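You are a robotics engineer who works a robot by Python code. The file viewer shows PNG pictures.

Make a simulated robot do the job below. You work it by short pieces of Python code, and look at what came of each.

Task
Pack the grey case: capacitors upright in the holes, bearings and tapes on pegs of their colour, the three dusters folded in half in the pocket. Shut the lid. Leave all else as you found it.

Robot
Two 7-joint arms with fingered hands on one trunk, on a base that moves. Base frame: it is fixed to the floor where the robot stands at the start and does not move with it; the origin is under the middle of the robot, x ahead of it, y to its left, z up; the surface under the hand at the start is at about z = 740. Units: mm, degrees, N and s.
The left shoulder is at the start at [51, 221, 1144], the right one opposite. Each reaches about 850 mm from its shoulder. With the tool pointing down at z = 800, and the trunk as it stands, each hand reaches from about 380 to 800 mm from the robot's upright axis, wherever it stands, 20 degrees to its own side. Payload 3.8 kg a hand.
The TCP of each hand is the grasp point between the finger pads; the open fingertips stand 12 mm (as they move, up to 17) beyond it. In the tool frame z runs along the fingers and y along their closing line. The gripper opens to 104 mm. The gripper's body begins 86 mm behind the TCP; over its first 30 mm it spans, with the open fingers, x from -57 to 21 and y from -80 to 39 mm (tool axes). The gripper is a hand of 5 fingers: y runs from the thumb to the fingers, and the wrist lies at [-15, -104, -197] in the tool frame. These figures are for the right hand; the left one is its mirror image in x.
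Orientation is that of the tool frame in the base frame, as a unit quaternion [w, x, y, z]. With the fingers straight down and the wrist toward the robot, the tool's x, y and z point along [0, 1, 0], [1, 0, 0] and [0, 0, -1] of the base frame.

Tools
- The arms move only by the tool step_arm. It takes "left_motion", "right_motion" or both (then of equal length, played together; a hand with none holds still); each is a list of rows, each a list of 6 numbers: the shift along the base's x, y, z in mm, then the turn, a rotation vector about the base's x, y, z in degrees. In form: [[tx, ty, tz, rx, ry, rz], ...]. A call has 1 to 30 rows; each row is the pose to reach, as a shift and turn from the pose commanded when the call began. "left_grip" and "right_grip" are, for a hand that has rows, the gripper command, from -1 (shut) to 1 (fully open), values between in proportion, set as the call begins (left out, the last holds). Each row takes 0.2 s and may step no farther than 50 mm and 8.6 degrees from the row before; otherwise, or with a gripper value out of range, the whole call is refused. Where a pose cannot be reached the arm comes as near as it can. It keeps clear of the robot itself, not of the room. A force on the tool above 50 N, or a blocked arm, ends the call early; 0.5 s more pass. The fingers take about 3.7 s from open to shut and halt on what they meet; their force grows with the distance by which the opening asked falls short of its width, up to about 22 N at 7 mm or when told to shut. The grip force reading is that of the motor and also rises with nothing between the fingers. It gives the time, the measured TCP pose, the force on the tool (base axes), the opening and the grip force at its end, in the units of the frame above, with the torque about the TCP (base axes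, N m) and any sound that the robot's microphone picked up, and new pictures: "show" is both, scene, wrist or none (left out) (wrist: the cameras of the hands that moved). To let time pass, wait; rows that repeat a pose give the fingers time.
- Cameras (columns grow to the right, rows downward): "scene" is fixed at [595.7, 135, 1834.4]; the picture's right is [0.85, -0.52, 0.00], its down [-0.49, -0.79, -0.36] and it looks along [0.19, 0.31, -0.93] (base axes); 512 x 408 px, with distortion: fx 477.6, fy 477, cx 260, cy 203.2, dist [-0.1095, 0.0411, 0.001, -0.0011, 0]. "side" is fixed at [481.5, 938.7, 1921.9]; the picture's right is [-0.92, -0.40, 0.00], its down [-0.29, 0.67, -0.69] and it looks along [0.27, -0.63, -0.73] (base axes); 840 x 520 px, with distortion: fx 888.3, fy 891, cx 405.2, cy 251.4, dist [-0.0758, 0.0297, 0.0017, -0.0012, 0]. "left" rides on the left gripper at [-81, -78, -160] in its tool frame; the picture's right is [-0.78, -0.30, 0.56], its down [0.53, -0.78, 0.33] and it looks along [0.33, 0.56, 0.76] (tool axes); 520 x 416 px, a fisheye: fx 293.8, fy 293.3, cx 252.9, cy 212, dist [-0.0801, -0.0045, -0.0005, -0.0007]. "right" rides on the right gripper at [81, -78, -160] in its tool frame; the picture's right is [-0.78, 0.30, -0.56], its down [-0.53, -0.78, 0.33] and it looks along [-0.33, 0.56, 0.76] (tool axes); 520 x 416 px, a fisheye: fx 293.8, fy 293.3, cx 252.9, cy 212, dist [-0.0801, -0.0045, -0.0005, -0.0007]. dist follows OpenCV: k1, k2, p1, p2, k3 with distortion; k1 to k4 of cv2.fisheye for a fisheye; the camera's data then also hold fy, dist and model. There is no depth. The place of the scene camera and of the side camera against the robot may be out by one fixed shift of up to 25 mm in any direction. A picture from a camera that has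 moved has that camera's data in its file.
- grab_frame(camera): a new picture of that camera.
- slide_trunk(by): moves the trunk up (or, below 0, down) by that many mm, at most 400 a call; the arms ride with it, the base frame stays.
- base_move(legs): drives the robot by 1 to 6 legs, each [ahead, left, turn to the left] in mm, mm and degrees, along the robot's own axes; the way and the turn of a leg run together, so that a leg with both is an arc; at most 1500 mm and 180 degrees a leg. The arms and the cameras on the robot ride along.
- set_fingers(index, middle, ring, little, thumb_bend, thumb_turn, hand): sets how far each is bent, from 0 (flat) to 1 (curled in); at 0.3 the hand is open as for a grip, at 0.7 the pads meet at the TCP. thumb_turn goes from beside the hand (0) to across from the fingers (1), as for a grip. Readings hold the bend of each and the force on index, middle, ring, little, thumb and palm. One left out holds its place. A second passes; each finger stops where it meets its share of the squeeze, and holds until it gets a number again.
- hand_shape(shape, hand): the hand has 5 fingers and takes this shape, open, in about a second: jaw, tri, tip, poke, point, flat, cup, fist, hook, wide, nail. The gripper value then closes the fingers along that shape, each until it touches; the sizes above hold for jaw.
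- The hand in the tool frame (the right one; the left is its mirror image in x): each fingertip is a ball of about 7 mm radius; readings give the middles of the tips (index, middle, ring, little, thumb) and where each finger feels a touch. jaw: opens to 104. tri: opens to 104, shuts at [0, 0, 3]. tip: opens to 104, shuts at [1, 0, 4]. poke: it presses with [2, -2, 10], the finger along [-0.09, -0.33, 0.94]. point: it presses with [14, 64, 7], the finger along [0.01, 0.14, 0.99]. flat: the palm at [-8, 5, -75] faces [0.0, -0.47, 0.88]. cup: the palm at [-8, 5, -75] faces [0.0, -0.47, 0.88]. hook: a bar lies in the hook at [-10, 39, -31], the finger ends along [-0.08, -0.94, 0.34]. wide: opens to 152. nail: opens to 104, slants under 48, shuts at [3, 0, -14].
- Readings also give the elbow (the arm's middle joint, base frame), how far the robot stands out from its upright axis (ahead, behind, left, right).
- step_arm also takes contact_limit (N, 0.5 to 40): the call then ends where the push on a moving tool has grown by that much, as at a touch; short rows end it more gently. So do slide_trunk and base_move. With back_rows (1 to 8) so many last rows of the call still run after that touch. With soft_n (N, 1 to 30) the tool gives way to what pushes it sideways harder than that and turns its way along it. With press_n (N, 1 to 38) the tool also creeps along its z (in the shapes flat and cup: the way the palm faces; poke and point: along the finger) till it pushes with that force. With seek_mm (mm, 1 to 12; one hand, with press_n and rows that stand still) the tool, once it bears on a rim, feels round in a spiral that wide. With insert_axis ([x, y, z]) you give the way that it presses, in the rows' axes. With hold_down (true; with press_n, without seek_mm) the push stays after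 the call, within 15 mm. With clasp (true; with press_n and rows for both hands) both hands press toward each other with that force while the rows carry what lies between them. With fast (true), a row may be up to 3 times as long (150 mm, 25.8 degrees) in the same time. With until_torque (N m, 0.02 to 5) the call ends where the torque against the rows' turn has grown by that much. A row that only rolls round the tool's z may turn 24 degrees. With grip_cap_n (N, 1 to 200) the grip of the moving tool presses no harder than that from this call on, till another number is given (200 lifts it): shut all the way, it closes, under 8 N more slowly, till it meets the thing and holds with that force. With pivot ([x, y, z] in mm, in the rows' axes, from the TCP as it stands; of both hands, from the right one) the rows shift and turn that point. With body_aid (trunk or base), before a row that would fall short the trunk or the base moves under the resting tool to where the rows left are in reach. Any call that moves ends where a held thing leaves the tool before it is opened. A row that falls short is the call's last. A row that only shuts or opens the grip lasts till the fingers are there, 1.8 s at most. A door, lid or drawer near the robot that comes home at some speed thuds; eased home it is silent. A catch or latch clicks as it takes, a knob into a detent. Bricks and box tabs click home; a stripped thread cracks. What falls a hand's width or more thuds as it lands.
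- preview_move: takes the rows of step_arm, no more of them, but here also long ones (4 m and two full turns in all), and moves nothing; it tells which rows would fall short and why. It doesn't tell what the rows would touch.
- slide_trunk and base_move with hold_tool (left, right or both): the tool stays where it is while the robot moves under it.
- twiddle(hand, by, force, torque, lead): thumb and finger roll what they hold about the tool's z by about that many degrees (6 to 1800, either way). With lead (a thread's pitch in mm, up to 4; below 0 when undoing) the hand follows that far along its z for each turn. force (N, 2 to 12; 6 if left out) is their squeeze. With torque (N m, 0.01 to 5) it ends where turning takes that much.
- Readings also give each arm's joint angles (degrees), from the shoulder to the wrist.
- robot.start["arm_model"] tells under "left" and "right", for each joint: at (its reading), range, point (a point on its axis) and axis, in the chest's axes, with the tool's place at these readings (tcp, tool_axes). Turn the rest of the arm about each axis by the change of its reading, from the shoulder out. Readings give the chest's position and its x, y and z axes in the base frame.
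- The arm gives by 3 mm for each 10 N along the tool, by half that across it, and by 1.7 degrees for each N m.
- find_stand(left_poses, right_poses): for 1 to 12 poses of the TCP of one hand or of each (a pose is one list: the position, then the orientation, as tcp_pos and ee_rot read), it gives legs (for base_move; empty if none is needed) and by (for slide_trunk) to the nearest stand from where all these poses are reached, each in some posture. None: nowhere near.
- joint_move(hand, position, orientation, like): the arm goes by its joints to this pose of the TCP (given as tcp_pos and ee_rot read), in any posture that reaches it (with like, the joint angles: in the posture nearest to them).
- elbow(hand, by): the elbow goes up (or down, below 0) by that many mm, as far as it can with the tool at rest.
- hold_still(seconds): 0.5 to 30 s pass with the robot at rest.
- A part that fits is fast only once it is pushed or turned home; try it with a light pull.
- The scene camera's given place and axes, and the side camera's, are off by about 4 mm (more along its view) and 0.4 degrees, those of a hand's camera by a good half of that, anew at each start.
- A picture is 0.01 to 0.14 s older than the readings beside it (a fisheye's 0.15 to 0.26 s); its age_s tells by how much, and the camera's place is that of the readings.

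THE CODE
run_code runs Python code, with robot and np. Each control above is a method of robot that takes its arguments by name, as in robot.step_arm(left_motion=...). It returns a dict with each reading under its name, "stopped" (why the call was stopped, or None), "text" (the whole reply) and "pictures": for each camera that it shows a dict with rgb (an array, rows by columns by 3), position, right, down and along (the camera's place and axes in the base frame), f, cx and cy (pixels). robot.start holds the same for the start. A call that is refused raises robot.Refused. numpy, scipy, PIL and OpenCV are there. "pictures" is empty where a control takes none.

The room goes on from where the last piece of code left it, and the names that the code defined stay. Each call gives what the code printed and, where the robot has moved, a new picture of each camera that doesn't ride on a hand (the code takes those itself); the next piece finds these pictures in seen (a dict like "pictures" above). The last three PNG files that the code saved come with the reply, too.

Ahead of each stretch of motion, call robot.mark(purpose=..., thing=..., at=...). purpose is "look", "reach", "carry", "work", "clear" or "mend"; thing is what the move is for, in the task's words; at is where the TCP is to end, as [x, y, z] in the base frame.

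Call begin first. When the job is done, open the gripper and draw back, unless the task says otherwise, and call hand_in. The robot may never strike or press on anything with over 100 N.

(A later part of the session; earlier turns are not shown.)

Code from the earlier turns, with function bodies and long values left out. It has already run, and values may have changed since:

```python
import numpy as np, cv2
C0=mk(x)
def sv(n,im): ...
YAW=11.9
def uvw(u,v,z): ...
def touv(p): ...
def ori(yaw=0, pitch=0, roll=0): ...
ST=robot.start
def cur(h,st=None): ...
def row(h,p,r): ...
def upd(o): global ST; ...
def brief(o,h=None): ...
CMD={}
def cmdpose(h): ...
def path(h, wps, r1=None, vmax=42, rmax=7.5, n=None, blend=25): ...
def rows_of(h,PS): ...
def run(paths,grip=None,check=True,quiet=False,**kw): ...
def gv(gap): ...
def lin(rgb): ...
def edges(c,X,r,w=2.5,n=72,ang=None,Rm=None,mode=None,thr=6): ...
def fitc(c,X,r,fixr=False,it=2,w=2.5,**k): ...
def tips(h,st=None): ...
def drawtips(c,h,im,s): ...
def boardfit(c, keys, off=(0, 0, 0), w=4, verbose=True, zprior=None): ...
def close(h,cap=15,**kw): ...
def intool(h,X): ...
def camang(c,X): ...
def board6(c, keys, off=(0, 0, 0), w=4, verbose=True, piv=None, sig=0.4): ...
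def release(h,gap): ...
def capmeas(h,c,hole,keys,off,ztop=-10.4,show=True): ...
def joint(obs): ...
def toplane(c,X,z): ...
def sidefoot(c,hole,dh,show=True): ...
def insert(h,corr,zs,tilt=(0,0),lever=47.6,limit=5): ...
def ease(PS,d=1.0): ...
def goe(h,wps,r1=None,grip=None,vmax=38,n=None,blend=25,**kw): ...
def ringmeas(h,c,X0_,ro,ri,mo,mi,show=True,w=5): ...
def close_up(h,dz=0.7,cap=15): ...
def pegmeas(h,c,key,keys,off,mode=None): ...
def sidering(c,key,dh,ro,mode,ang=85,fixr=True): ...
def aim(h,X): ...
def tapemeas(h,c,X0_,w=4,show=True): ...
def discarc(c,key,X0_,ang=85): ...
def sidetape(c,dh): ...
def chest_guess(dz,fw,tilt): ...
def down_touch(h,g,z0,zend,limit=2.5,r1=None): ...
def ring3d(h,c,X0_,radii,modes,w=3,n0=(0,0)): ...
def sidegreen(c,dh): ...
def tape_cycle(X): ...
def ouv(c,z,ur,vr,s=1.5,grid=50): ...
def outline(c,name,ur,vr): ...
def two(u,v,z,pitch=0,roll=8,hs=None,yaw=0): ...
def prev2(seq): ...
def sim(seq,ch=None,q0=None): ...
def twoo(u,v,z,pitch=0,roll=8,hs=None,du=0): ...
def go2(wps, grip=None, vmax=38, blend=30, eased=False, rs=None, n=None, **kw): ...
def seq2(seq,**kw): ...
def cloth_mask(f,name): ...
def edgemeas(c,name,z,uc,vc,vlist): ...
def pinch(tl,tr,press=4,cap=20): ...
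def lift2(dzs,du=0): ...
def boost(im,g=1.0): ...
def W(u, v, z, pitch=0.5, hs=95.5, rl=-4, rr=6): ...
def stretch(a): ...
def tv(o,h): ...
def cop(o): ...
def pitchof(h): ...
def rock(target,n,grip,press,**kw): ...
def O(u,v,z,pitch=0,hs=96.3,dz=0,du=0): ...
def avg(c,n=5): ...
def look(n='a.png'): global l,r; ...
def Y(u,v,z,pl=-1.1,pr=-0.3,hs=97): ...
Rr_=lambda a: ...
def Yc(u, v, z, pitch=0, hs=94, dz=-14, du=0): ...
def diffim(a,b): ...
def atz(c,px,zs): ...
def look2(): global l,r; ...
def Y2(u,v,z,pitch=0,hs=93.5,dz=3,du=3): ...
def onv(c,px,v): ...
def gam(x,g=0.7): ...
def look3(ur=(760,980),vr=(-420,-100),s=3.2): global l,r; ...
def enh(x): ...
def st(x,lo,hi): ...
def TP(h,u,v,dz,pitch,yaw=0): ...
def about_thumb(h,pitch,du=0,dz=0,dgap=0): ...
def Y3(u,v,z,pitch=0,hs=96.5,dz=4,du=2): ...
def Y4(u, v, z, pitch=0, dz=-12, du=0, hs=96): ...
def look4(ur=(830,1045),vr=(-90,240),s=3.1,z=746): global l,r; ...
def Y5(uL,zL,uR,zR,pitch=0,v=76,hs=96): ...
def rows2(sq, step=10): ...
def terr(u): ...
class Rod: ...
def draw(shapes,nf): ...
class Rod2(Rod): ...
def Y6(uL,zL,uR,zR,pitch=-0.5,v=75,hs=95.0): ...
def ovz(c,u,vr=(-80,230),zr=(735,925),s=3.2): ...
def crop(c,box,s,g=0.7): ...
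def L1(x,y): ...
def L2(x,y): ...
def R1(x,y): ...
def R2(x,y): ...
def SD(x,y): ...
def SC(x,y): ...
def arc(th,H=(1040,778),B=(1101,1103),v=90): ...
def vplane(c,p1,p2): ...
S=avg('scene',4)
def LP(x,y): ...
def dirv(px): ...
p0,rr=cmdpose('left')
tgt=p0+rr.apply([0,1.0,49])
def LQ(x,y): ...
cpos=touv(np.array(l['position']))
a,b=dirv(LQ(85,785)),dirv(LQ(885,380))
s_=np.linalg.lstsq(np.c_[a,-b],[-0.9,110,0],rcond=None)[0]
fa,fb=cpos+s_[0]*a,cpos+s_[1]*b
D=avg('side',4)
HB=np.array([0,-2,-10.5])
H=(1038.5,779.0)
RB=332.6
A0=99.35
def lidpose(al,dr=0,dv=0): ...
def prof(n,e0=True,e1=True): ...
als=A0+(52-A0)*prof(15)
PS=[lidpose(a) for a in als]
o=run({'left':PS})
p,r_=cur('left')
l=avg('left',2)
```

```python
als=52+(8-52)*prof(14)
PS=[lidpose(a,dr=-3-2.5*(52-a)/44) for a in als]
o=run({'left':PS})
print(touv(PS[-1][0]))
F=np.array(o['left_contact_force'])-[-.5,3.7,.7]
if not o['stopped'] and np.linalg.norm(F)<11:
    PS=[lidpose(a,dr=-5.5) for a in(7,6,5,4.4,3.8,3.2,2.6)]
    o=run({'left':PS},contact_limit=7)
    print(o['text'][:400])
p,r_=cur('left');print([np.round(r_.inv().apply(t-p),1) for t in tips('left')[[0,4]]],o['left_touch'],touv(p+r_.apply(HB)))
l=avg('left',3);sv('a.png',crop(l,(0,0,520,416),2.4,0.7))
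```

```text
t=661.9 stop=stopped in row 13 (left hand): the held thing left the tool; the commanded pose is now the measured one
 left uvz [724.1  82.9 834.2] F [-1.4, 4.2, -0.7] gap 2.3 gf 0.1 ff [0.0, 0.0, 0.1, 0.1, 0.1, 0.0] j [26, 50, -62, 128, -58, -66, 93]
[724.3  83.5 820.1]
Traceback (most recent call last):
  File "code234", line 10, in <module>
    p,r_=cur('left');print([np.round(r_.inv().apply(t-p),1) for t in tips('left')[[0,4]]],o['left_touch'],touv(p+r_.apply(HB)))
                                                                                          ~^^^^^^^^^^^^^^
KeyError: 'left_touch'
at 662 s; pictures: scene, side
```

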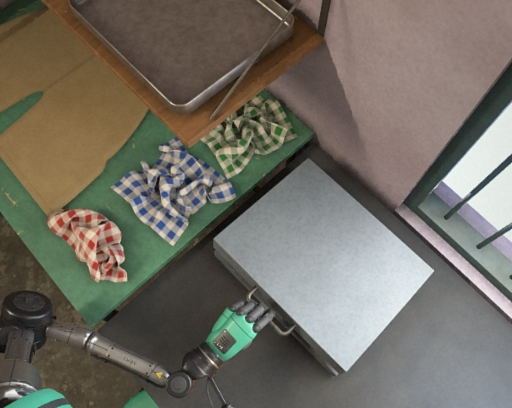

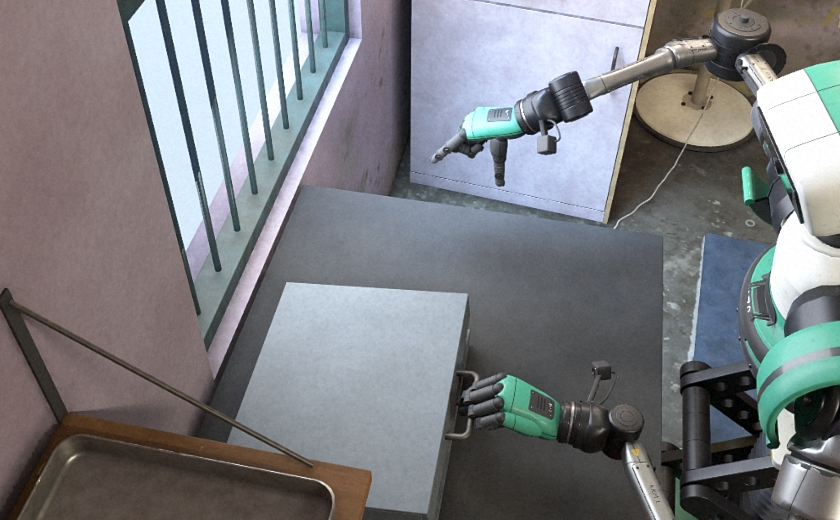

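```python
l=avg('left',4);sv('a.png',crop(l,(0,0,520,416),2.4,0.7))
p,r_=cur('left');print([np.round(r_.inv().apply(t-p),1) for t in tips('left')[[0,4]]],touv(p+r_.apply(HB)),pitchof('left'))
print(ST['text'][:900])
r=avg('right',4);sv('b.png',crop(r,(0,0,520,416),2.4,0.7))
```

```text
[array([-5.9,  2.3,  3.7]), array([-0. , -5.5,  2. ])] [714.3  82.9 838.6] 55.00416679981911
time_s: 661.9
left_tcp_pos: [691.4, 230.4, 834.2]
left_ee_rot: [0.293, 0.56, 0.688, 0.357]
left_contact_force: [-1.4, 4.2, -0.7]
left_torque: [-0.05, 0.1, -0.66]
left_finger_gap: 2.3
left_grasp_force: 0.1
left_shape: tip
left_bend: [0.71, 0.96, 0.98, 0.99, 0.71, 1.0]
left_finger forces: [0.0, 0.0, 0.1, 0.1, 0.1, 0.0]
left_fingertips: [[-5.9, 2.3, 3.7], [7.5, -3.0, -52.7], [24.6, -7.0, -60.5], [36.3, -8.2, -66.1], [0.0, -5.5, 2.0]]
left_joint angles: [26.3, 49.6, -61.6, 127.6, -57.9, -66.5, 93.2]
left_elbow: [269.1, 458.0, 897.0]
right_tcp_pos: [839.1, -150.2, 927.9]
right_ee_rot: [0.081, 0.625, 0.769, 0.105]
right_contact_force: [0.4, -0.8, 0.1]
right_torque: [0.07, 0.04, 0.1]
right_finger_gap: 101.9
right_grasp_force: 0.1
right_shape: tip
right_bend: [0.3, 0.93, 0.95, 0.96, 0.32, 0.97]
right_finger forces: [0.1, 0.1, 0.1, 0.1, 0.0, 0.0]
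right_fingertips: [[-0.7, 58.3, 0.9], [-7.3, -3.7,
at 662 s; pictures: a.png, b.png
```

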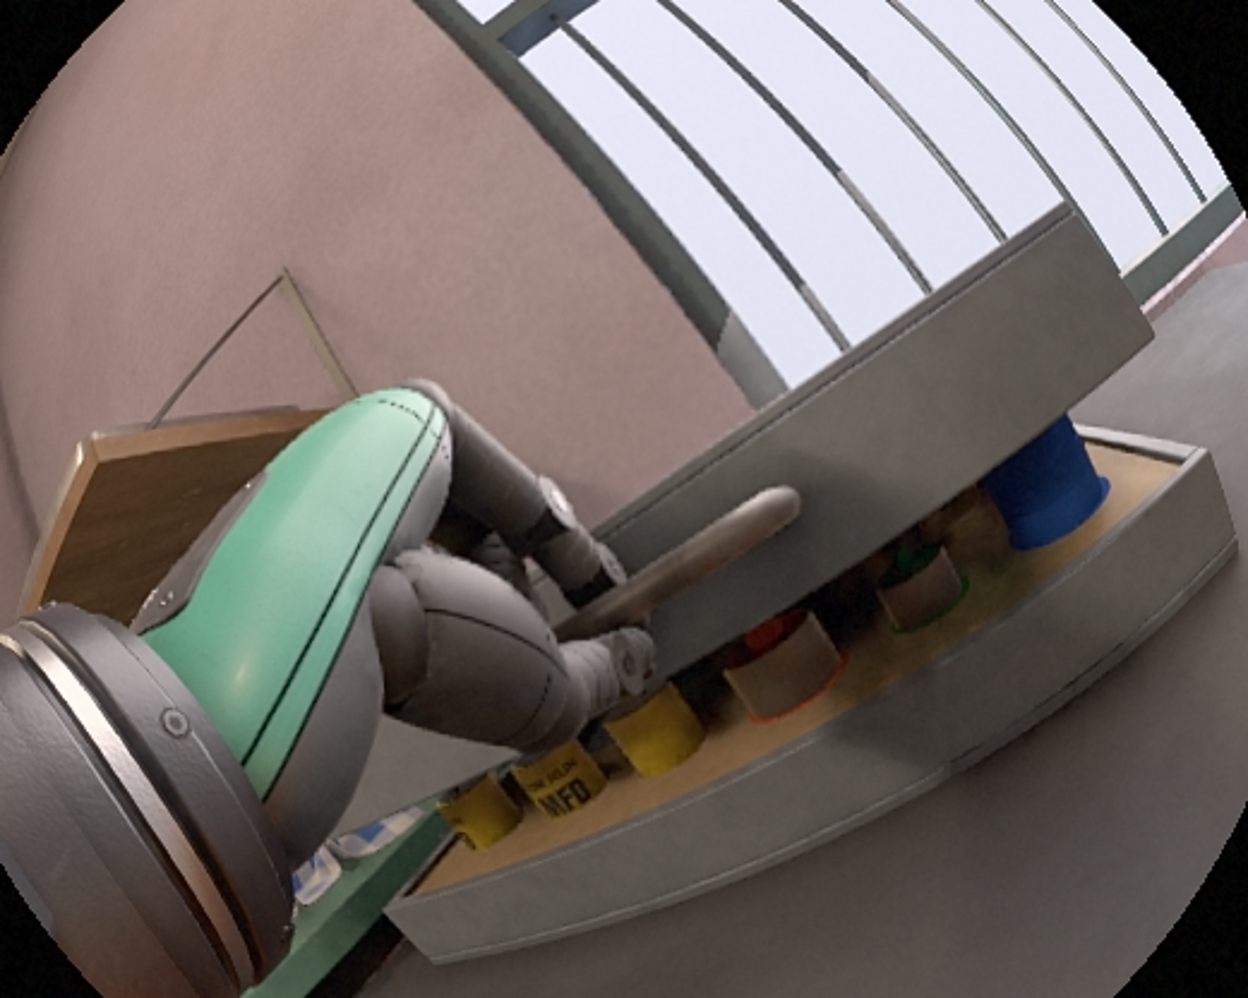

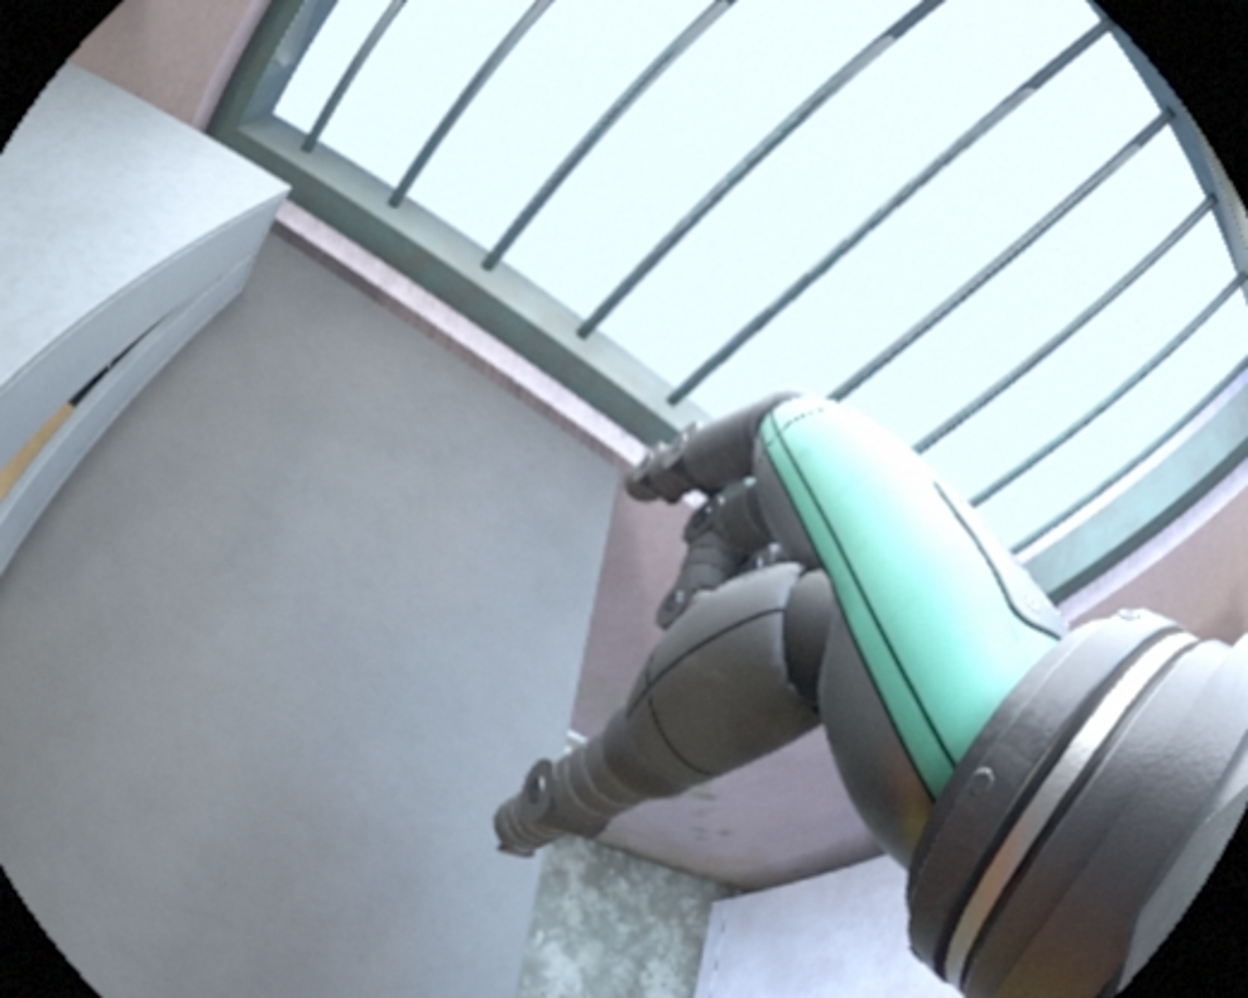

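```python
PS=[lidpose(a,dr=-5.0) for a in(9,7.6,6.3,5.2,4.4,3.8,3.2,2.6,2.0)]
print([np.round(touv(p),1) for p,_ in PS[::2]])
robot.mark(purpose='work',thing='lid',at=[float(x) for x in PS[5][0]])
o=run({'left':PS},contact_limit=9)
print(o['text'][:700])
l=avg('left',3);sv('a.png',crop(l,(0,0,520,416),2.4,0.7))
r=avg('right',3);sv('b.png',crop(r,(0,0,200,280),4,0.7))
```

```text
[array([724.7,  83.5, 825.8]), array([722.6,  83.5, 810.5]), array([721.6,  83.5, 799.7]), array([721.2,  83.5, 792.9]), array([720.9,  83.5, 786.1])]
t=664.8 stop=None
 left uvz [720.1  83.2 786.1] F [-1.1, 4.4, 2.5] gap 5.3 gf 4.4 ff [1.1, 1.5, 0.0, 0.0, 0.0, 0.1] j [24, 47, -64, 120, -66, -66, 100]
 heard thud
time_s: 664.8
left_tcp_pos: [687.5, 229.9, 786.1]
left_ee_rot: [0.292, 0.558, 0.688, 0.36]
left_contact_force: [-1.1, 4.4, 2.5]
left_torque: [-0.07, 0.15, -0.67]
left_finger_gap: 5.3
left_grasp_force: 4.4
left_shape: tip
left_bend: [0.71, 0.98, 1.0, 1.0, 0.68, 1.0]
left_finger forces: [1.1, 1.5, 0.0, 0.0, 0.0, 0.1]
left_fingertips: [[-3.7, 5.0, 3.1], [7.8, -2.5, -55.5], [25.2, -6.6, -61.8], [35.9, -7.2, -67.2], [-0.2, -4.3, 1.3]]
left_touch: [[-5.5, 11.1, -19.9], [10.3, 7.0, -27.2], -, -, -]
left_joint angles: [23.5, 46.9, -63.6, 119.9, -65.5, -65.5, 99.9]
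left_elbow: [262.0, 446.1, 885.0]
right_tcp_pos: [838.8, -150.4, 928.2]
right_ee_rot: [0.082, 0.625, 0.769, 0.106]
right_contact_force: [
at 665 s; pictures: scene, side, a.png, b.png
```

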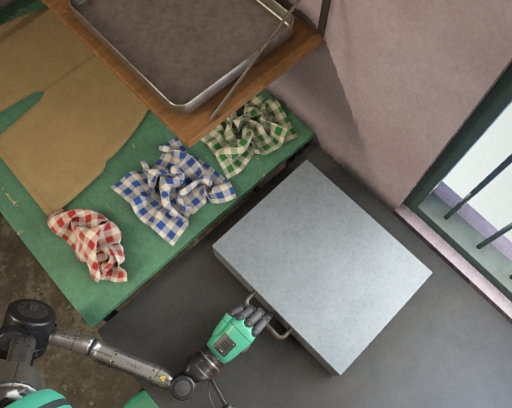

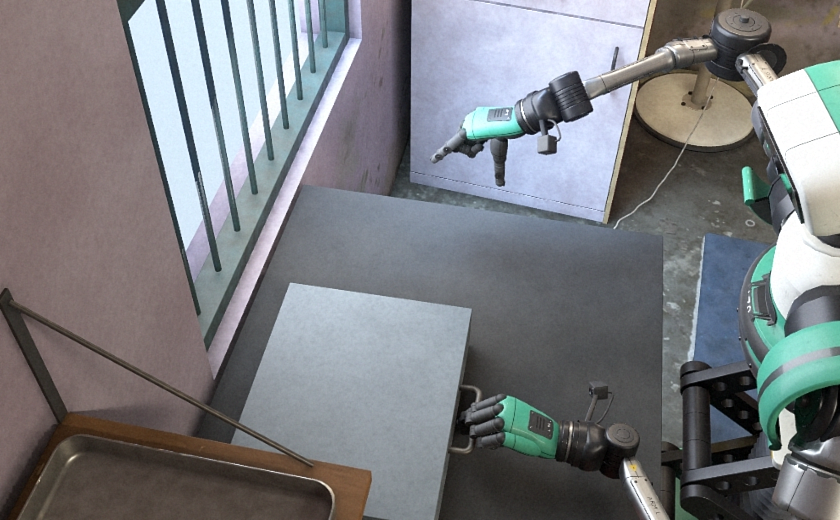

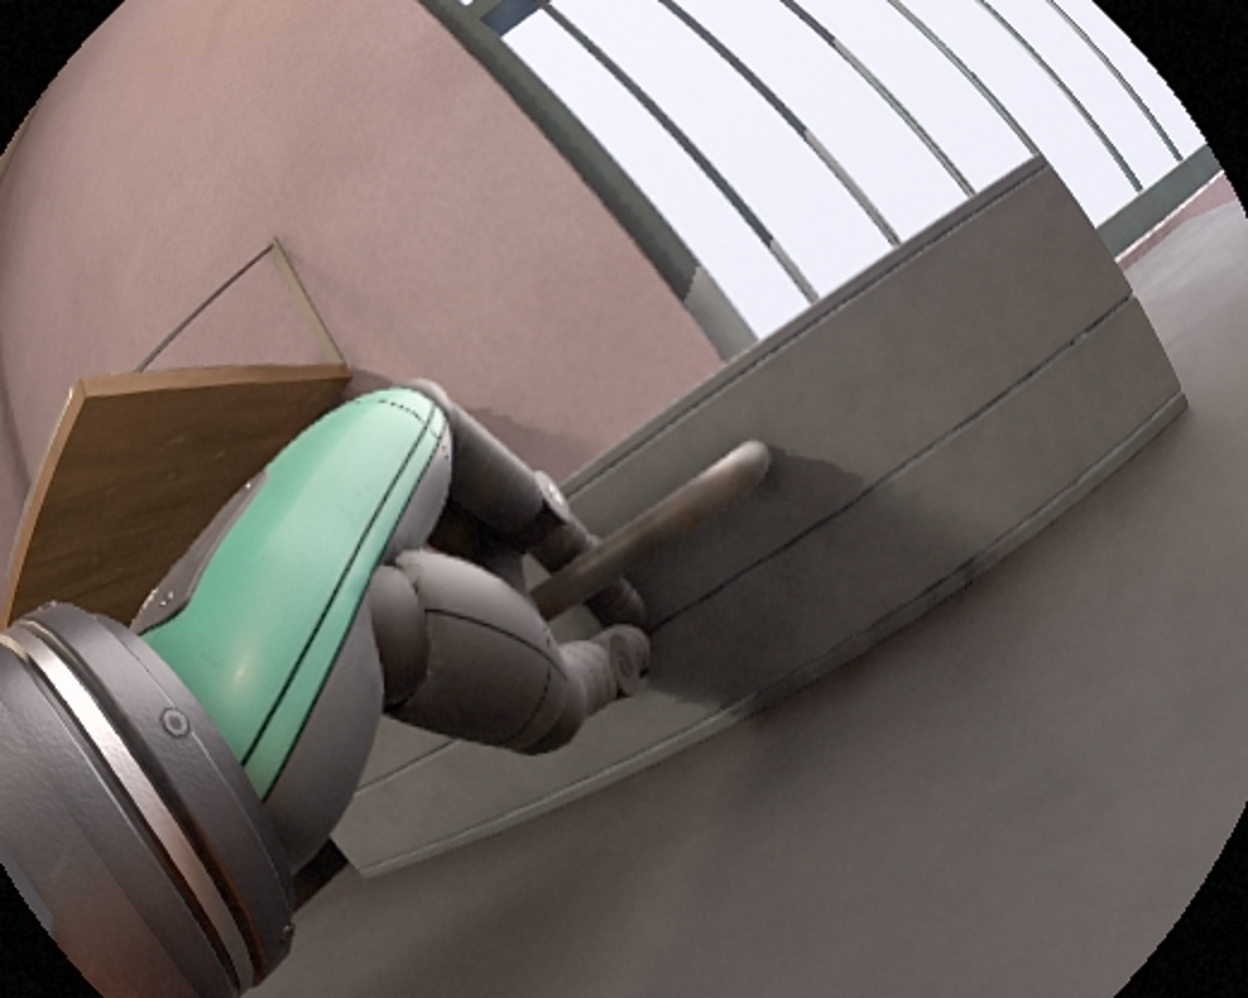

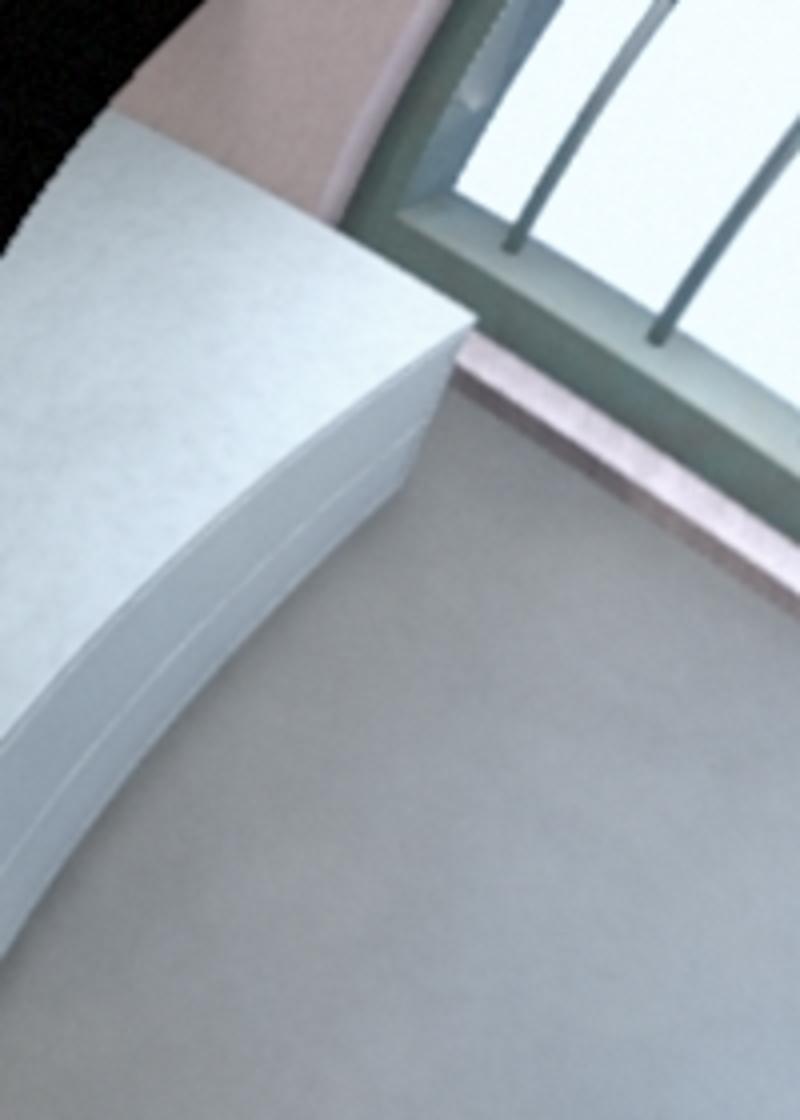

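```python
p0,rr=cmdpose('left')
offs=[(3,-6),(6,-11),(6.4,-13),(6.4,-15),(6.4,-19),(6.4,-27),(6.4,-42),(6.4,-62)]
PS=[(p0+rr.apply([0,y,z]),rr) for y,z in offs]
end=uvw(612,165,862);rE=ori(YAW,50,0)
print(robot.preview_move(left_motion=[row('left',*PS[-1]),row('left',end,rE)])['text'].split('\n')[0])
robot.mark(purpose='clear',thing='lid',at=[float(x) for x in end])
o=run({'left':PS},grip=gv(21))
if not o['stopped']:
    o=run({'left':ease(path('left',[uvw(645,105,845),end],rE,vmax=16,blend=25))},grip=1.0)
l=avg('left',3);sv('a.png',crop(l,(0,0,520,416),2.4,0.7))
S=avg('scene',3);D=avg('side',3)
sv('b.png',np.hstack([crop(C0['scene'],(0,0,512,408),1.8,0.85),crop(S,(0,0,512,408),1.8,0.85)]))
sv('c.png',np.vstack([crop(C0['side'],(0,0,840,520),1.2,0.85),crop(D,(0,0,840,520),1.2,0.85)]))
```

```text
left hand would fall short: row 2 (row 2: joint 4 at its end (1 is at the shoulder); short by 46.0 mm and 3.0 degrees; the last pose is in reach with the trunk moved by 50.0 mm; with body_aid the robot looks for a place from which the rows are in reach)
t=667.5 stop=None
 left uvz [675.6  83.5 824. ] F [-0.6, 4.0, 1.0] gap 22.1 gf 0.1 ff [0.1, 0.0, 0.0, 0.0, 0.1, 0.1] j [20, 52, -65, 132, -65, -71, 95]
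Traceback (most recent call last):
  File "code237", line 9, in <module>
    o=run({'left':ease(path('left',[uvw(645,105,845),end],rE,vmax=16,blend=25))},grip=1.0)
  File "code14", line 33, in run
    if 'every row is in reach' not in t: raise Exception(t)
                                         ^^^^^^^^^^^^^^^^^^
Exception: left hand would fall short: row 5, 6, 7, 8, 9 (row 5: joint 4 at its end (1 is at the shoulder); short by 9.0 mm and 1.0 degrees; the last pose is in reach with the trunk moved by 50.0 mm; with body_aid the robot looks for a place from which the rows are in reach)
at 668 s; pictures: scene, side
```

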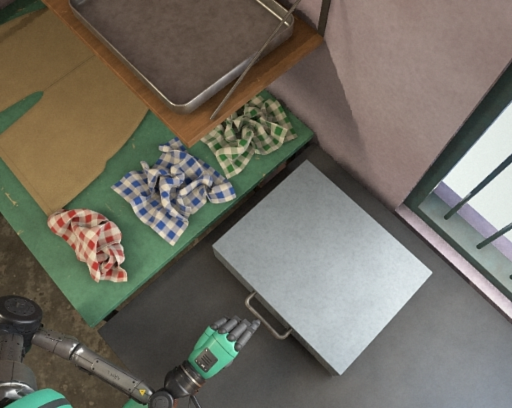

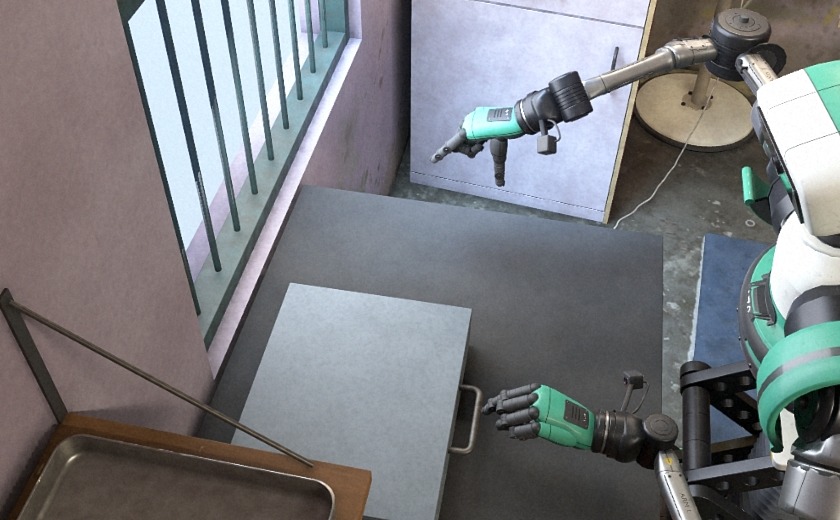

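```python
robot.mark(purpose='clear',thing='lid',at=[float(x) for x in uvw(630,110,945)])
o=upd(robot.slide_trunk(by=120));CMD.clear();brief(o)
p0,rr=cur('left');end=p0+uvw(-40,15,0)
PS=ease(path('left',[end],rr,vmax=9))
t=robot.preview_move(left_motion=rows_of('left',PS))['text'].split('\n')[0];print(t)
if 'every row' in t: o=run({'left':PS},grip=1.0)
l=avg('left',3);sv('a.png',crop(l,(0,0,520,416),2.4,0.7))
S=avg('scene',3);D=avg('side',3)
sv('b.png',np.hstack([crop(C0['scene'],(0,0,512,408),1.8,0.85),crop(S,(0,0,512,408),1.8,0.85)]))
sv('c.png',np.vstack([crop(C0['side'],(0,0,840,520),1.2,0.85),crop(D,(0,0,840,520),1.2,0.85)]))
```

```text
t=669.5 stop=None
 left uvz [675.1  83.1 942.5] F [-0.4, 4.1, 1.2] gap 22.1 gf 0.1 ff [0.0, 0.0, 0.1, 0.0, 0.0, 0.0] j [-8, 34, -37, 126, -71, -47, 86]
 right uvz [ 790.3 -320.5 1046.8] F [0.5, -1.0, 0.2] gap 101.9 gf 0.0 ff [0.1, 0.1, 0.0, 0.0, 0.0, 0.0] j [68, 70, -63, 112, -134, 56, -130]
every row is in reach
t=671.0 stop=None
 left uvz [635.8  98.1 943.6] F [-0.4, 4.1, 1.0] gap 95.7 gf 0.1 ff [0.0, 0.1, 0.0, 0.0, 0.0, 0.1] j [-16, 39, -36, 131, -76, -49, 90]
at 676 s; pictures: scene, side, a.png, b.png, c.png
```

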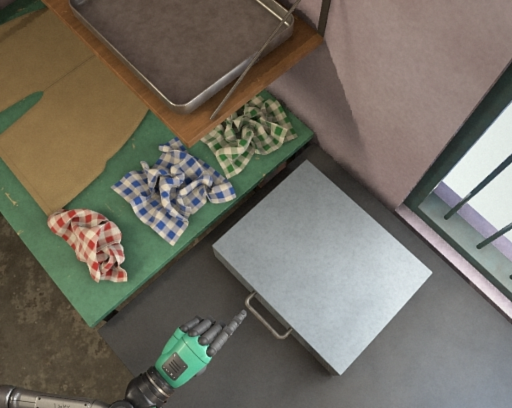

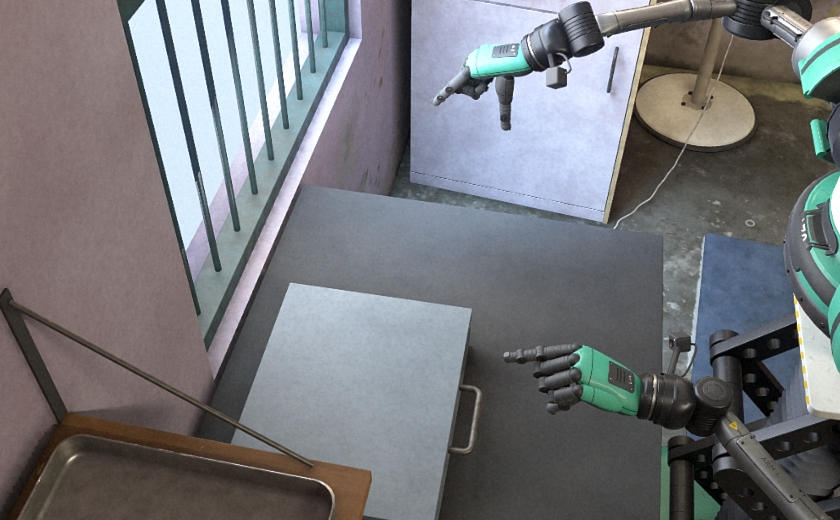

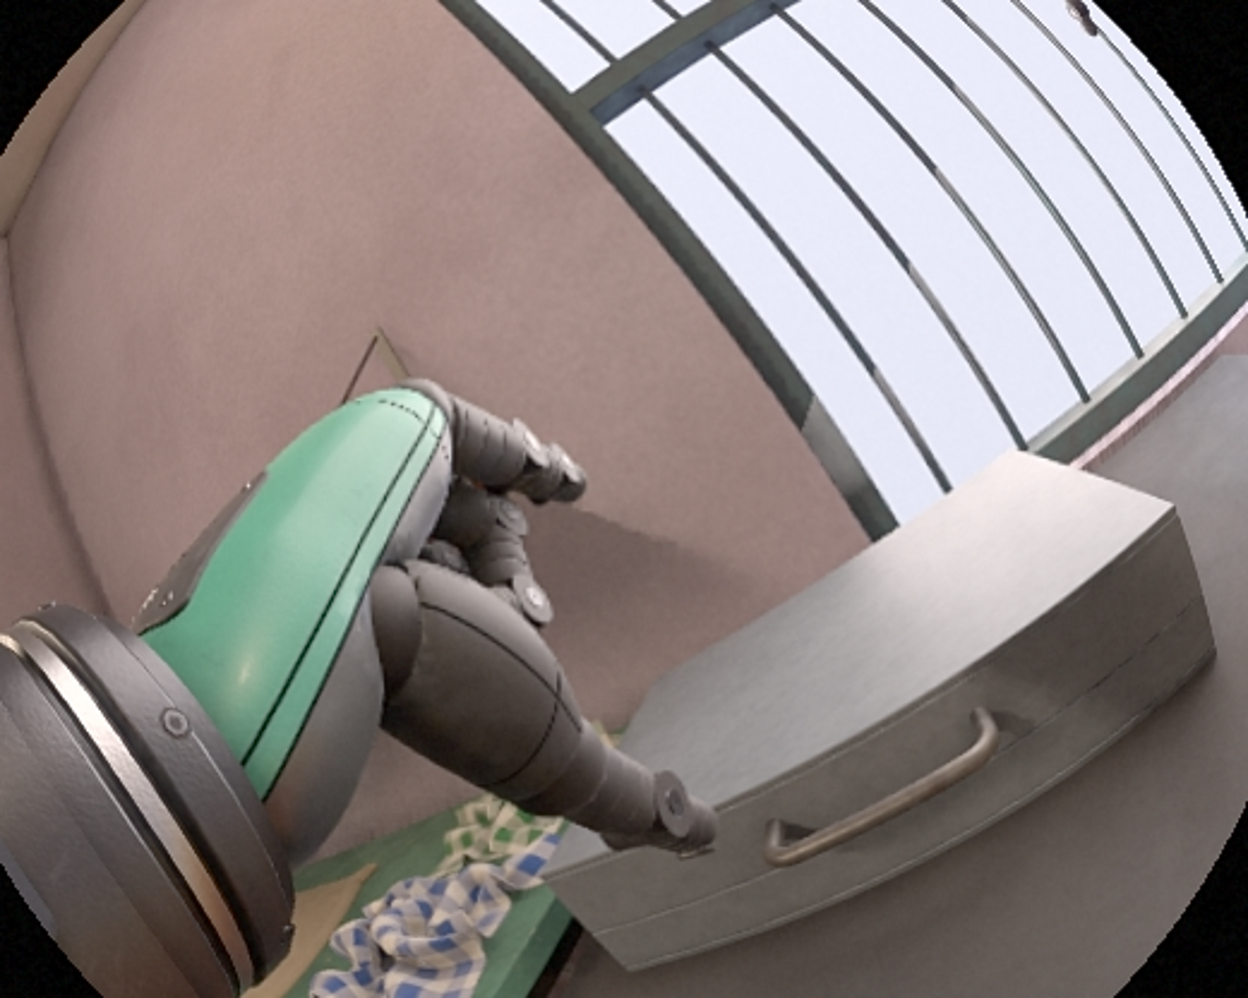

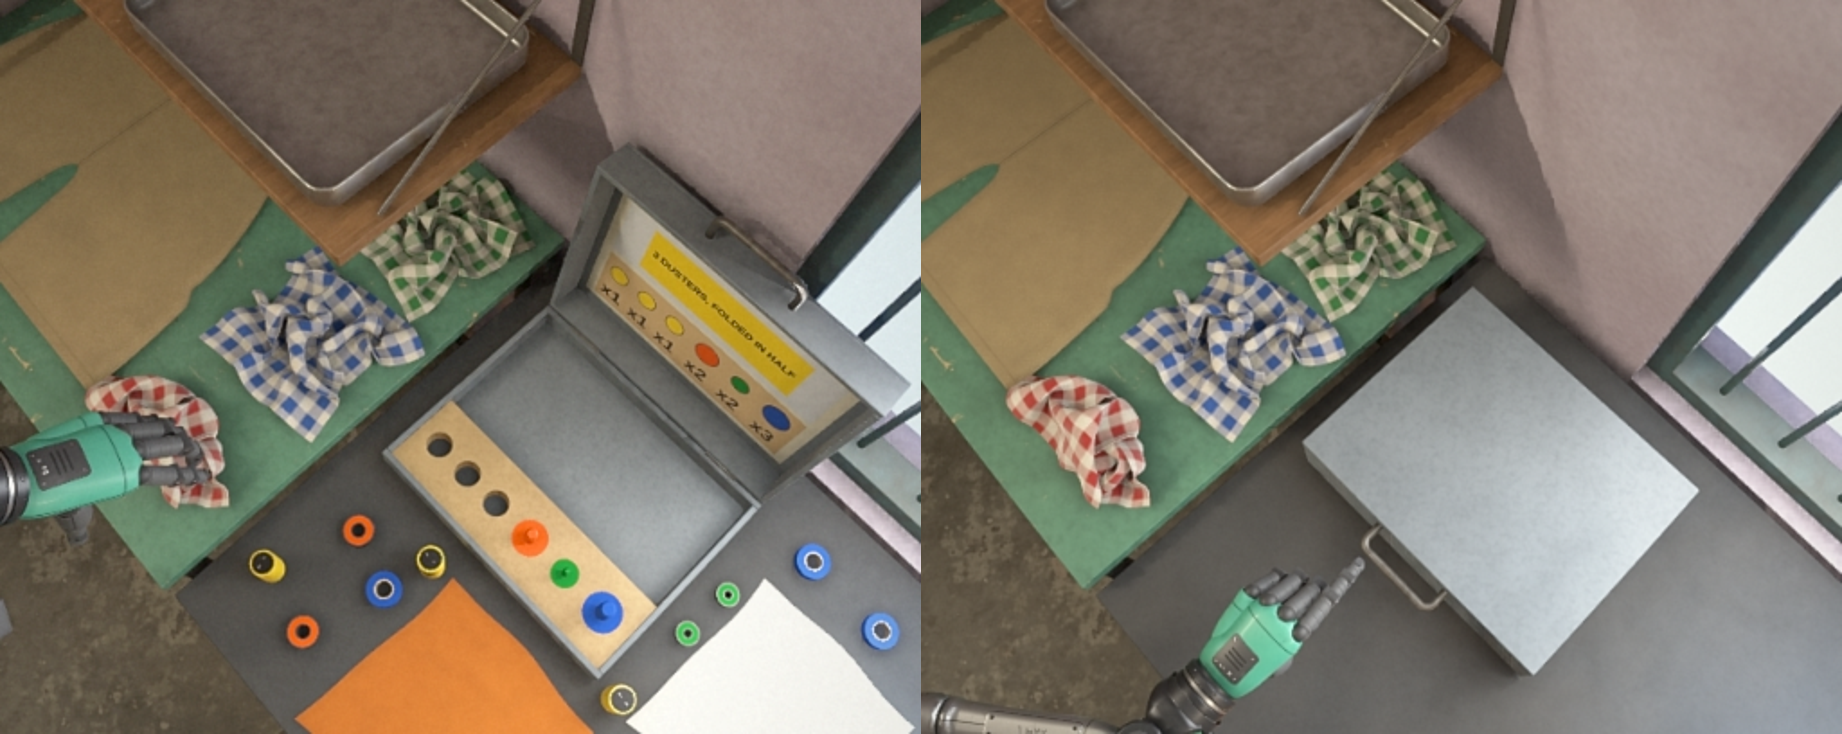

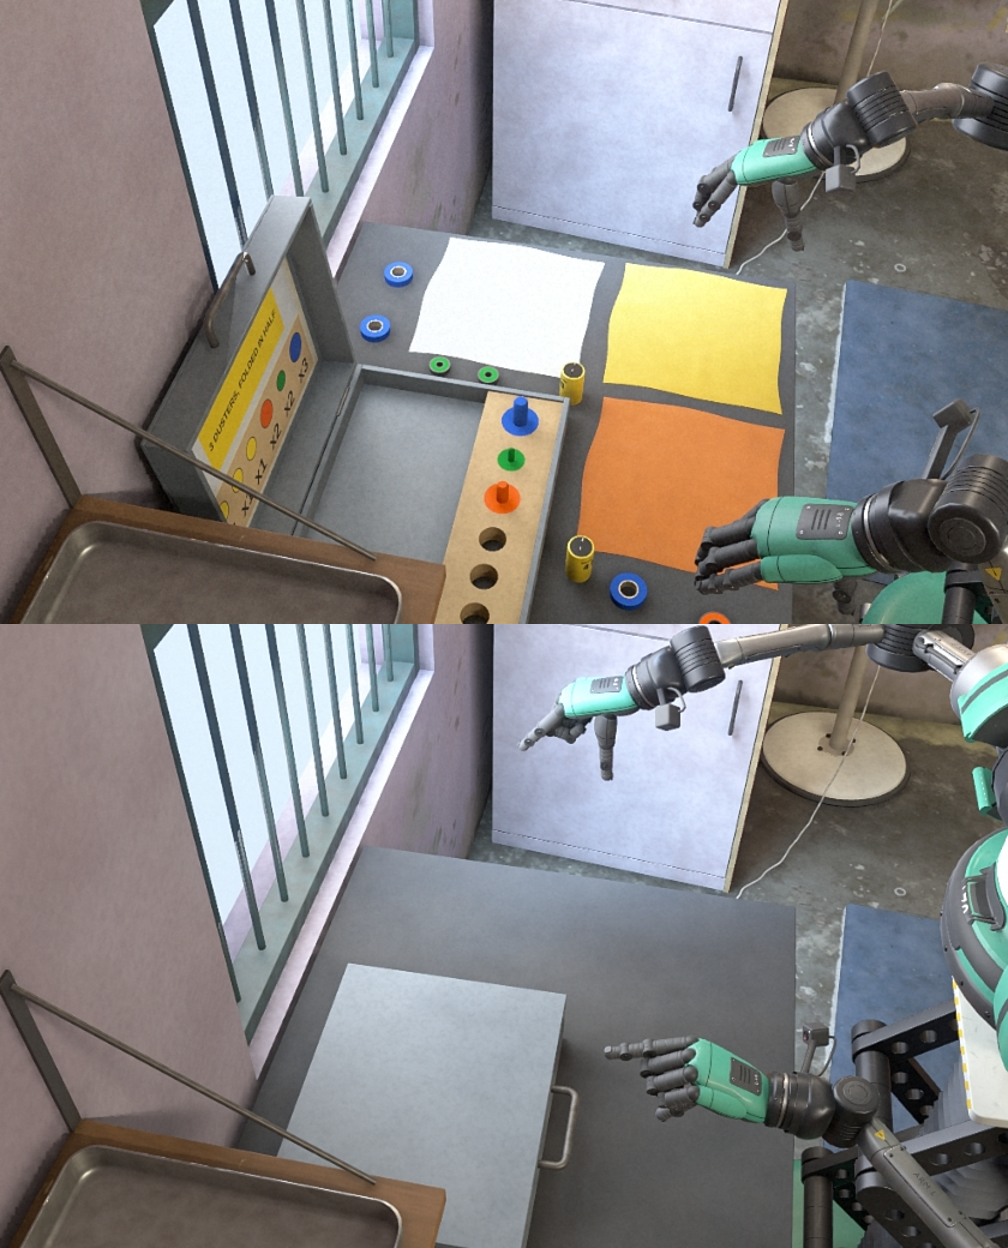

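Request:
hand_in()

```text
Handed in.
```

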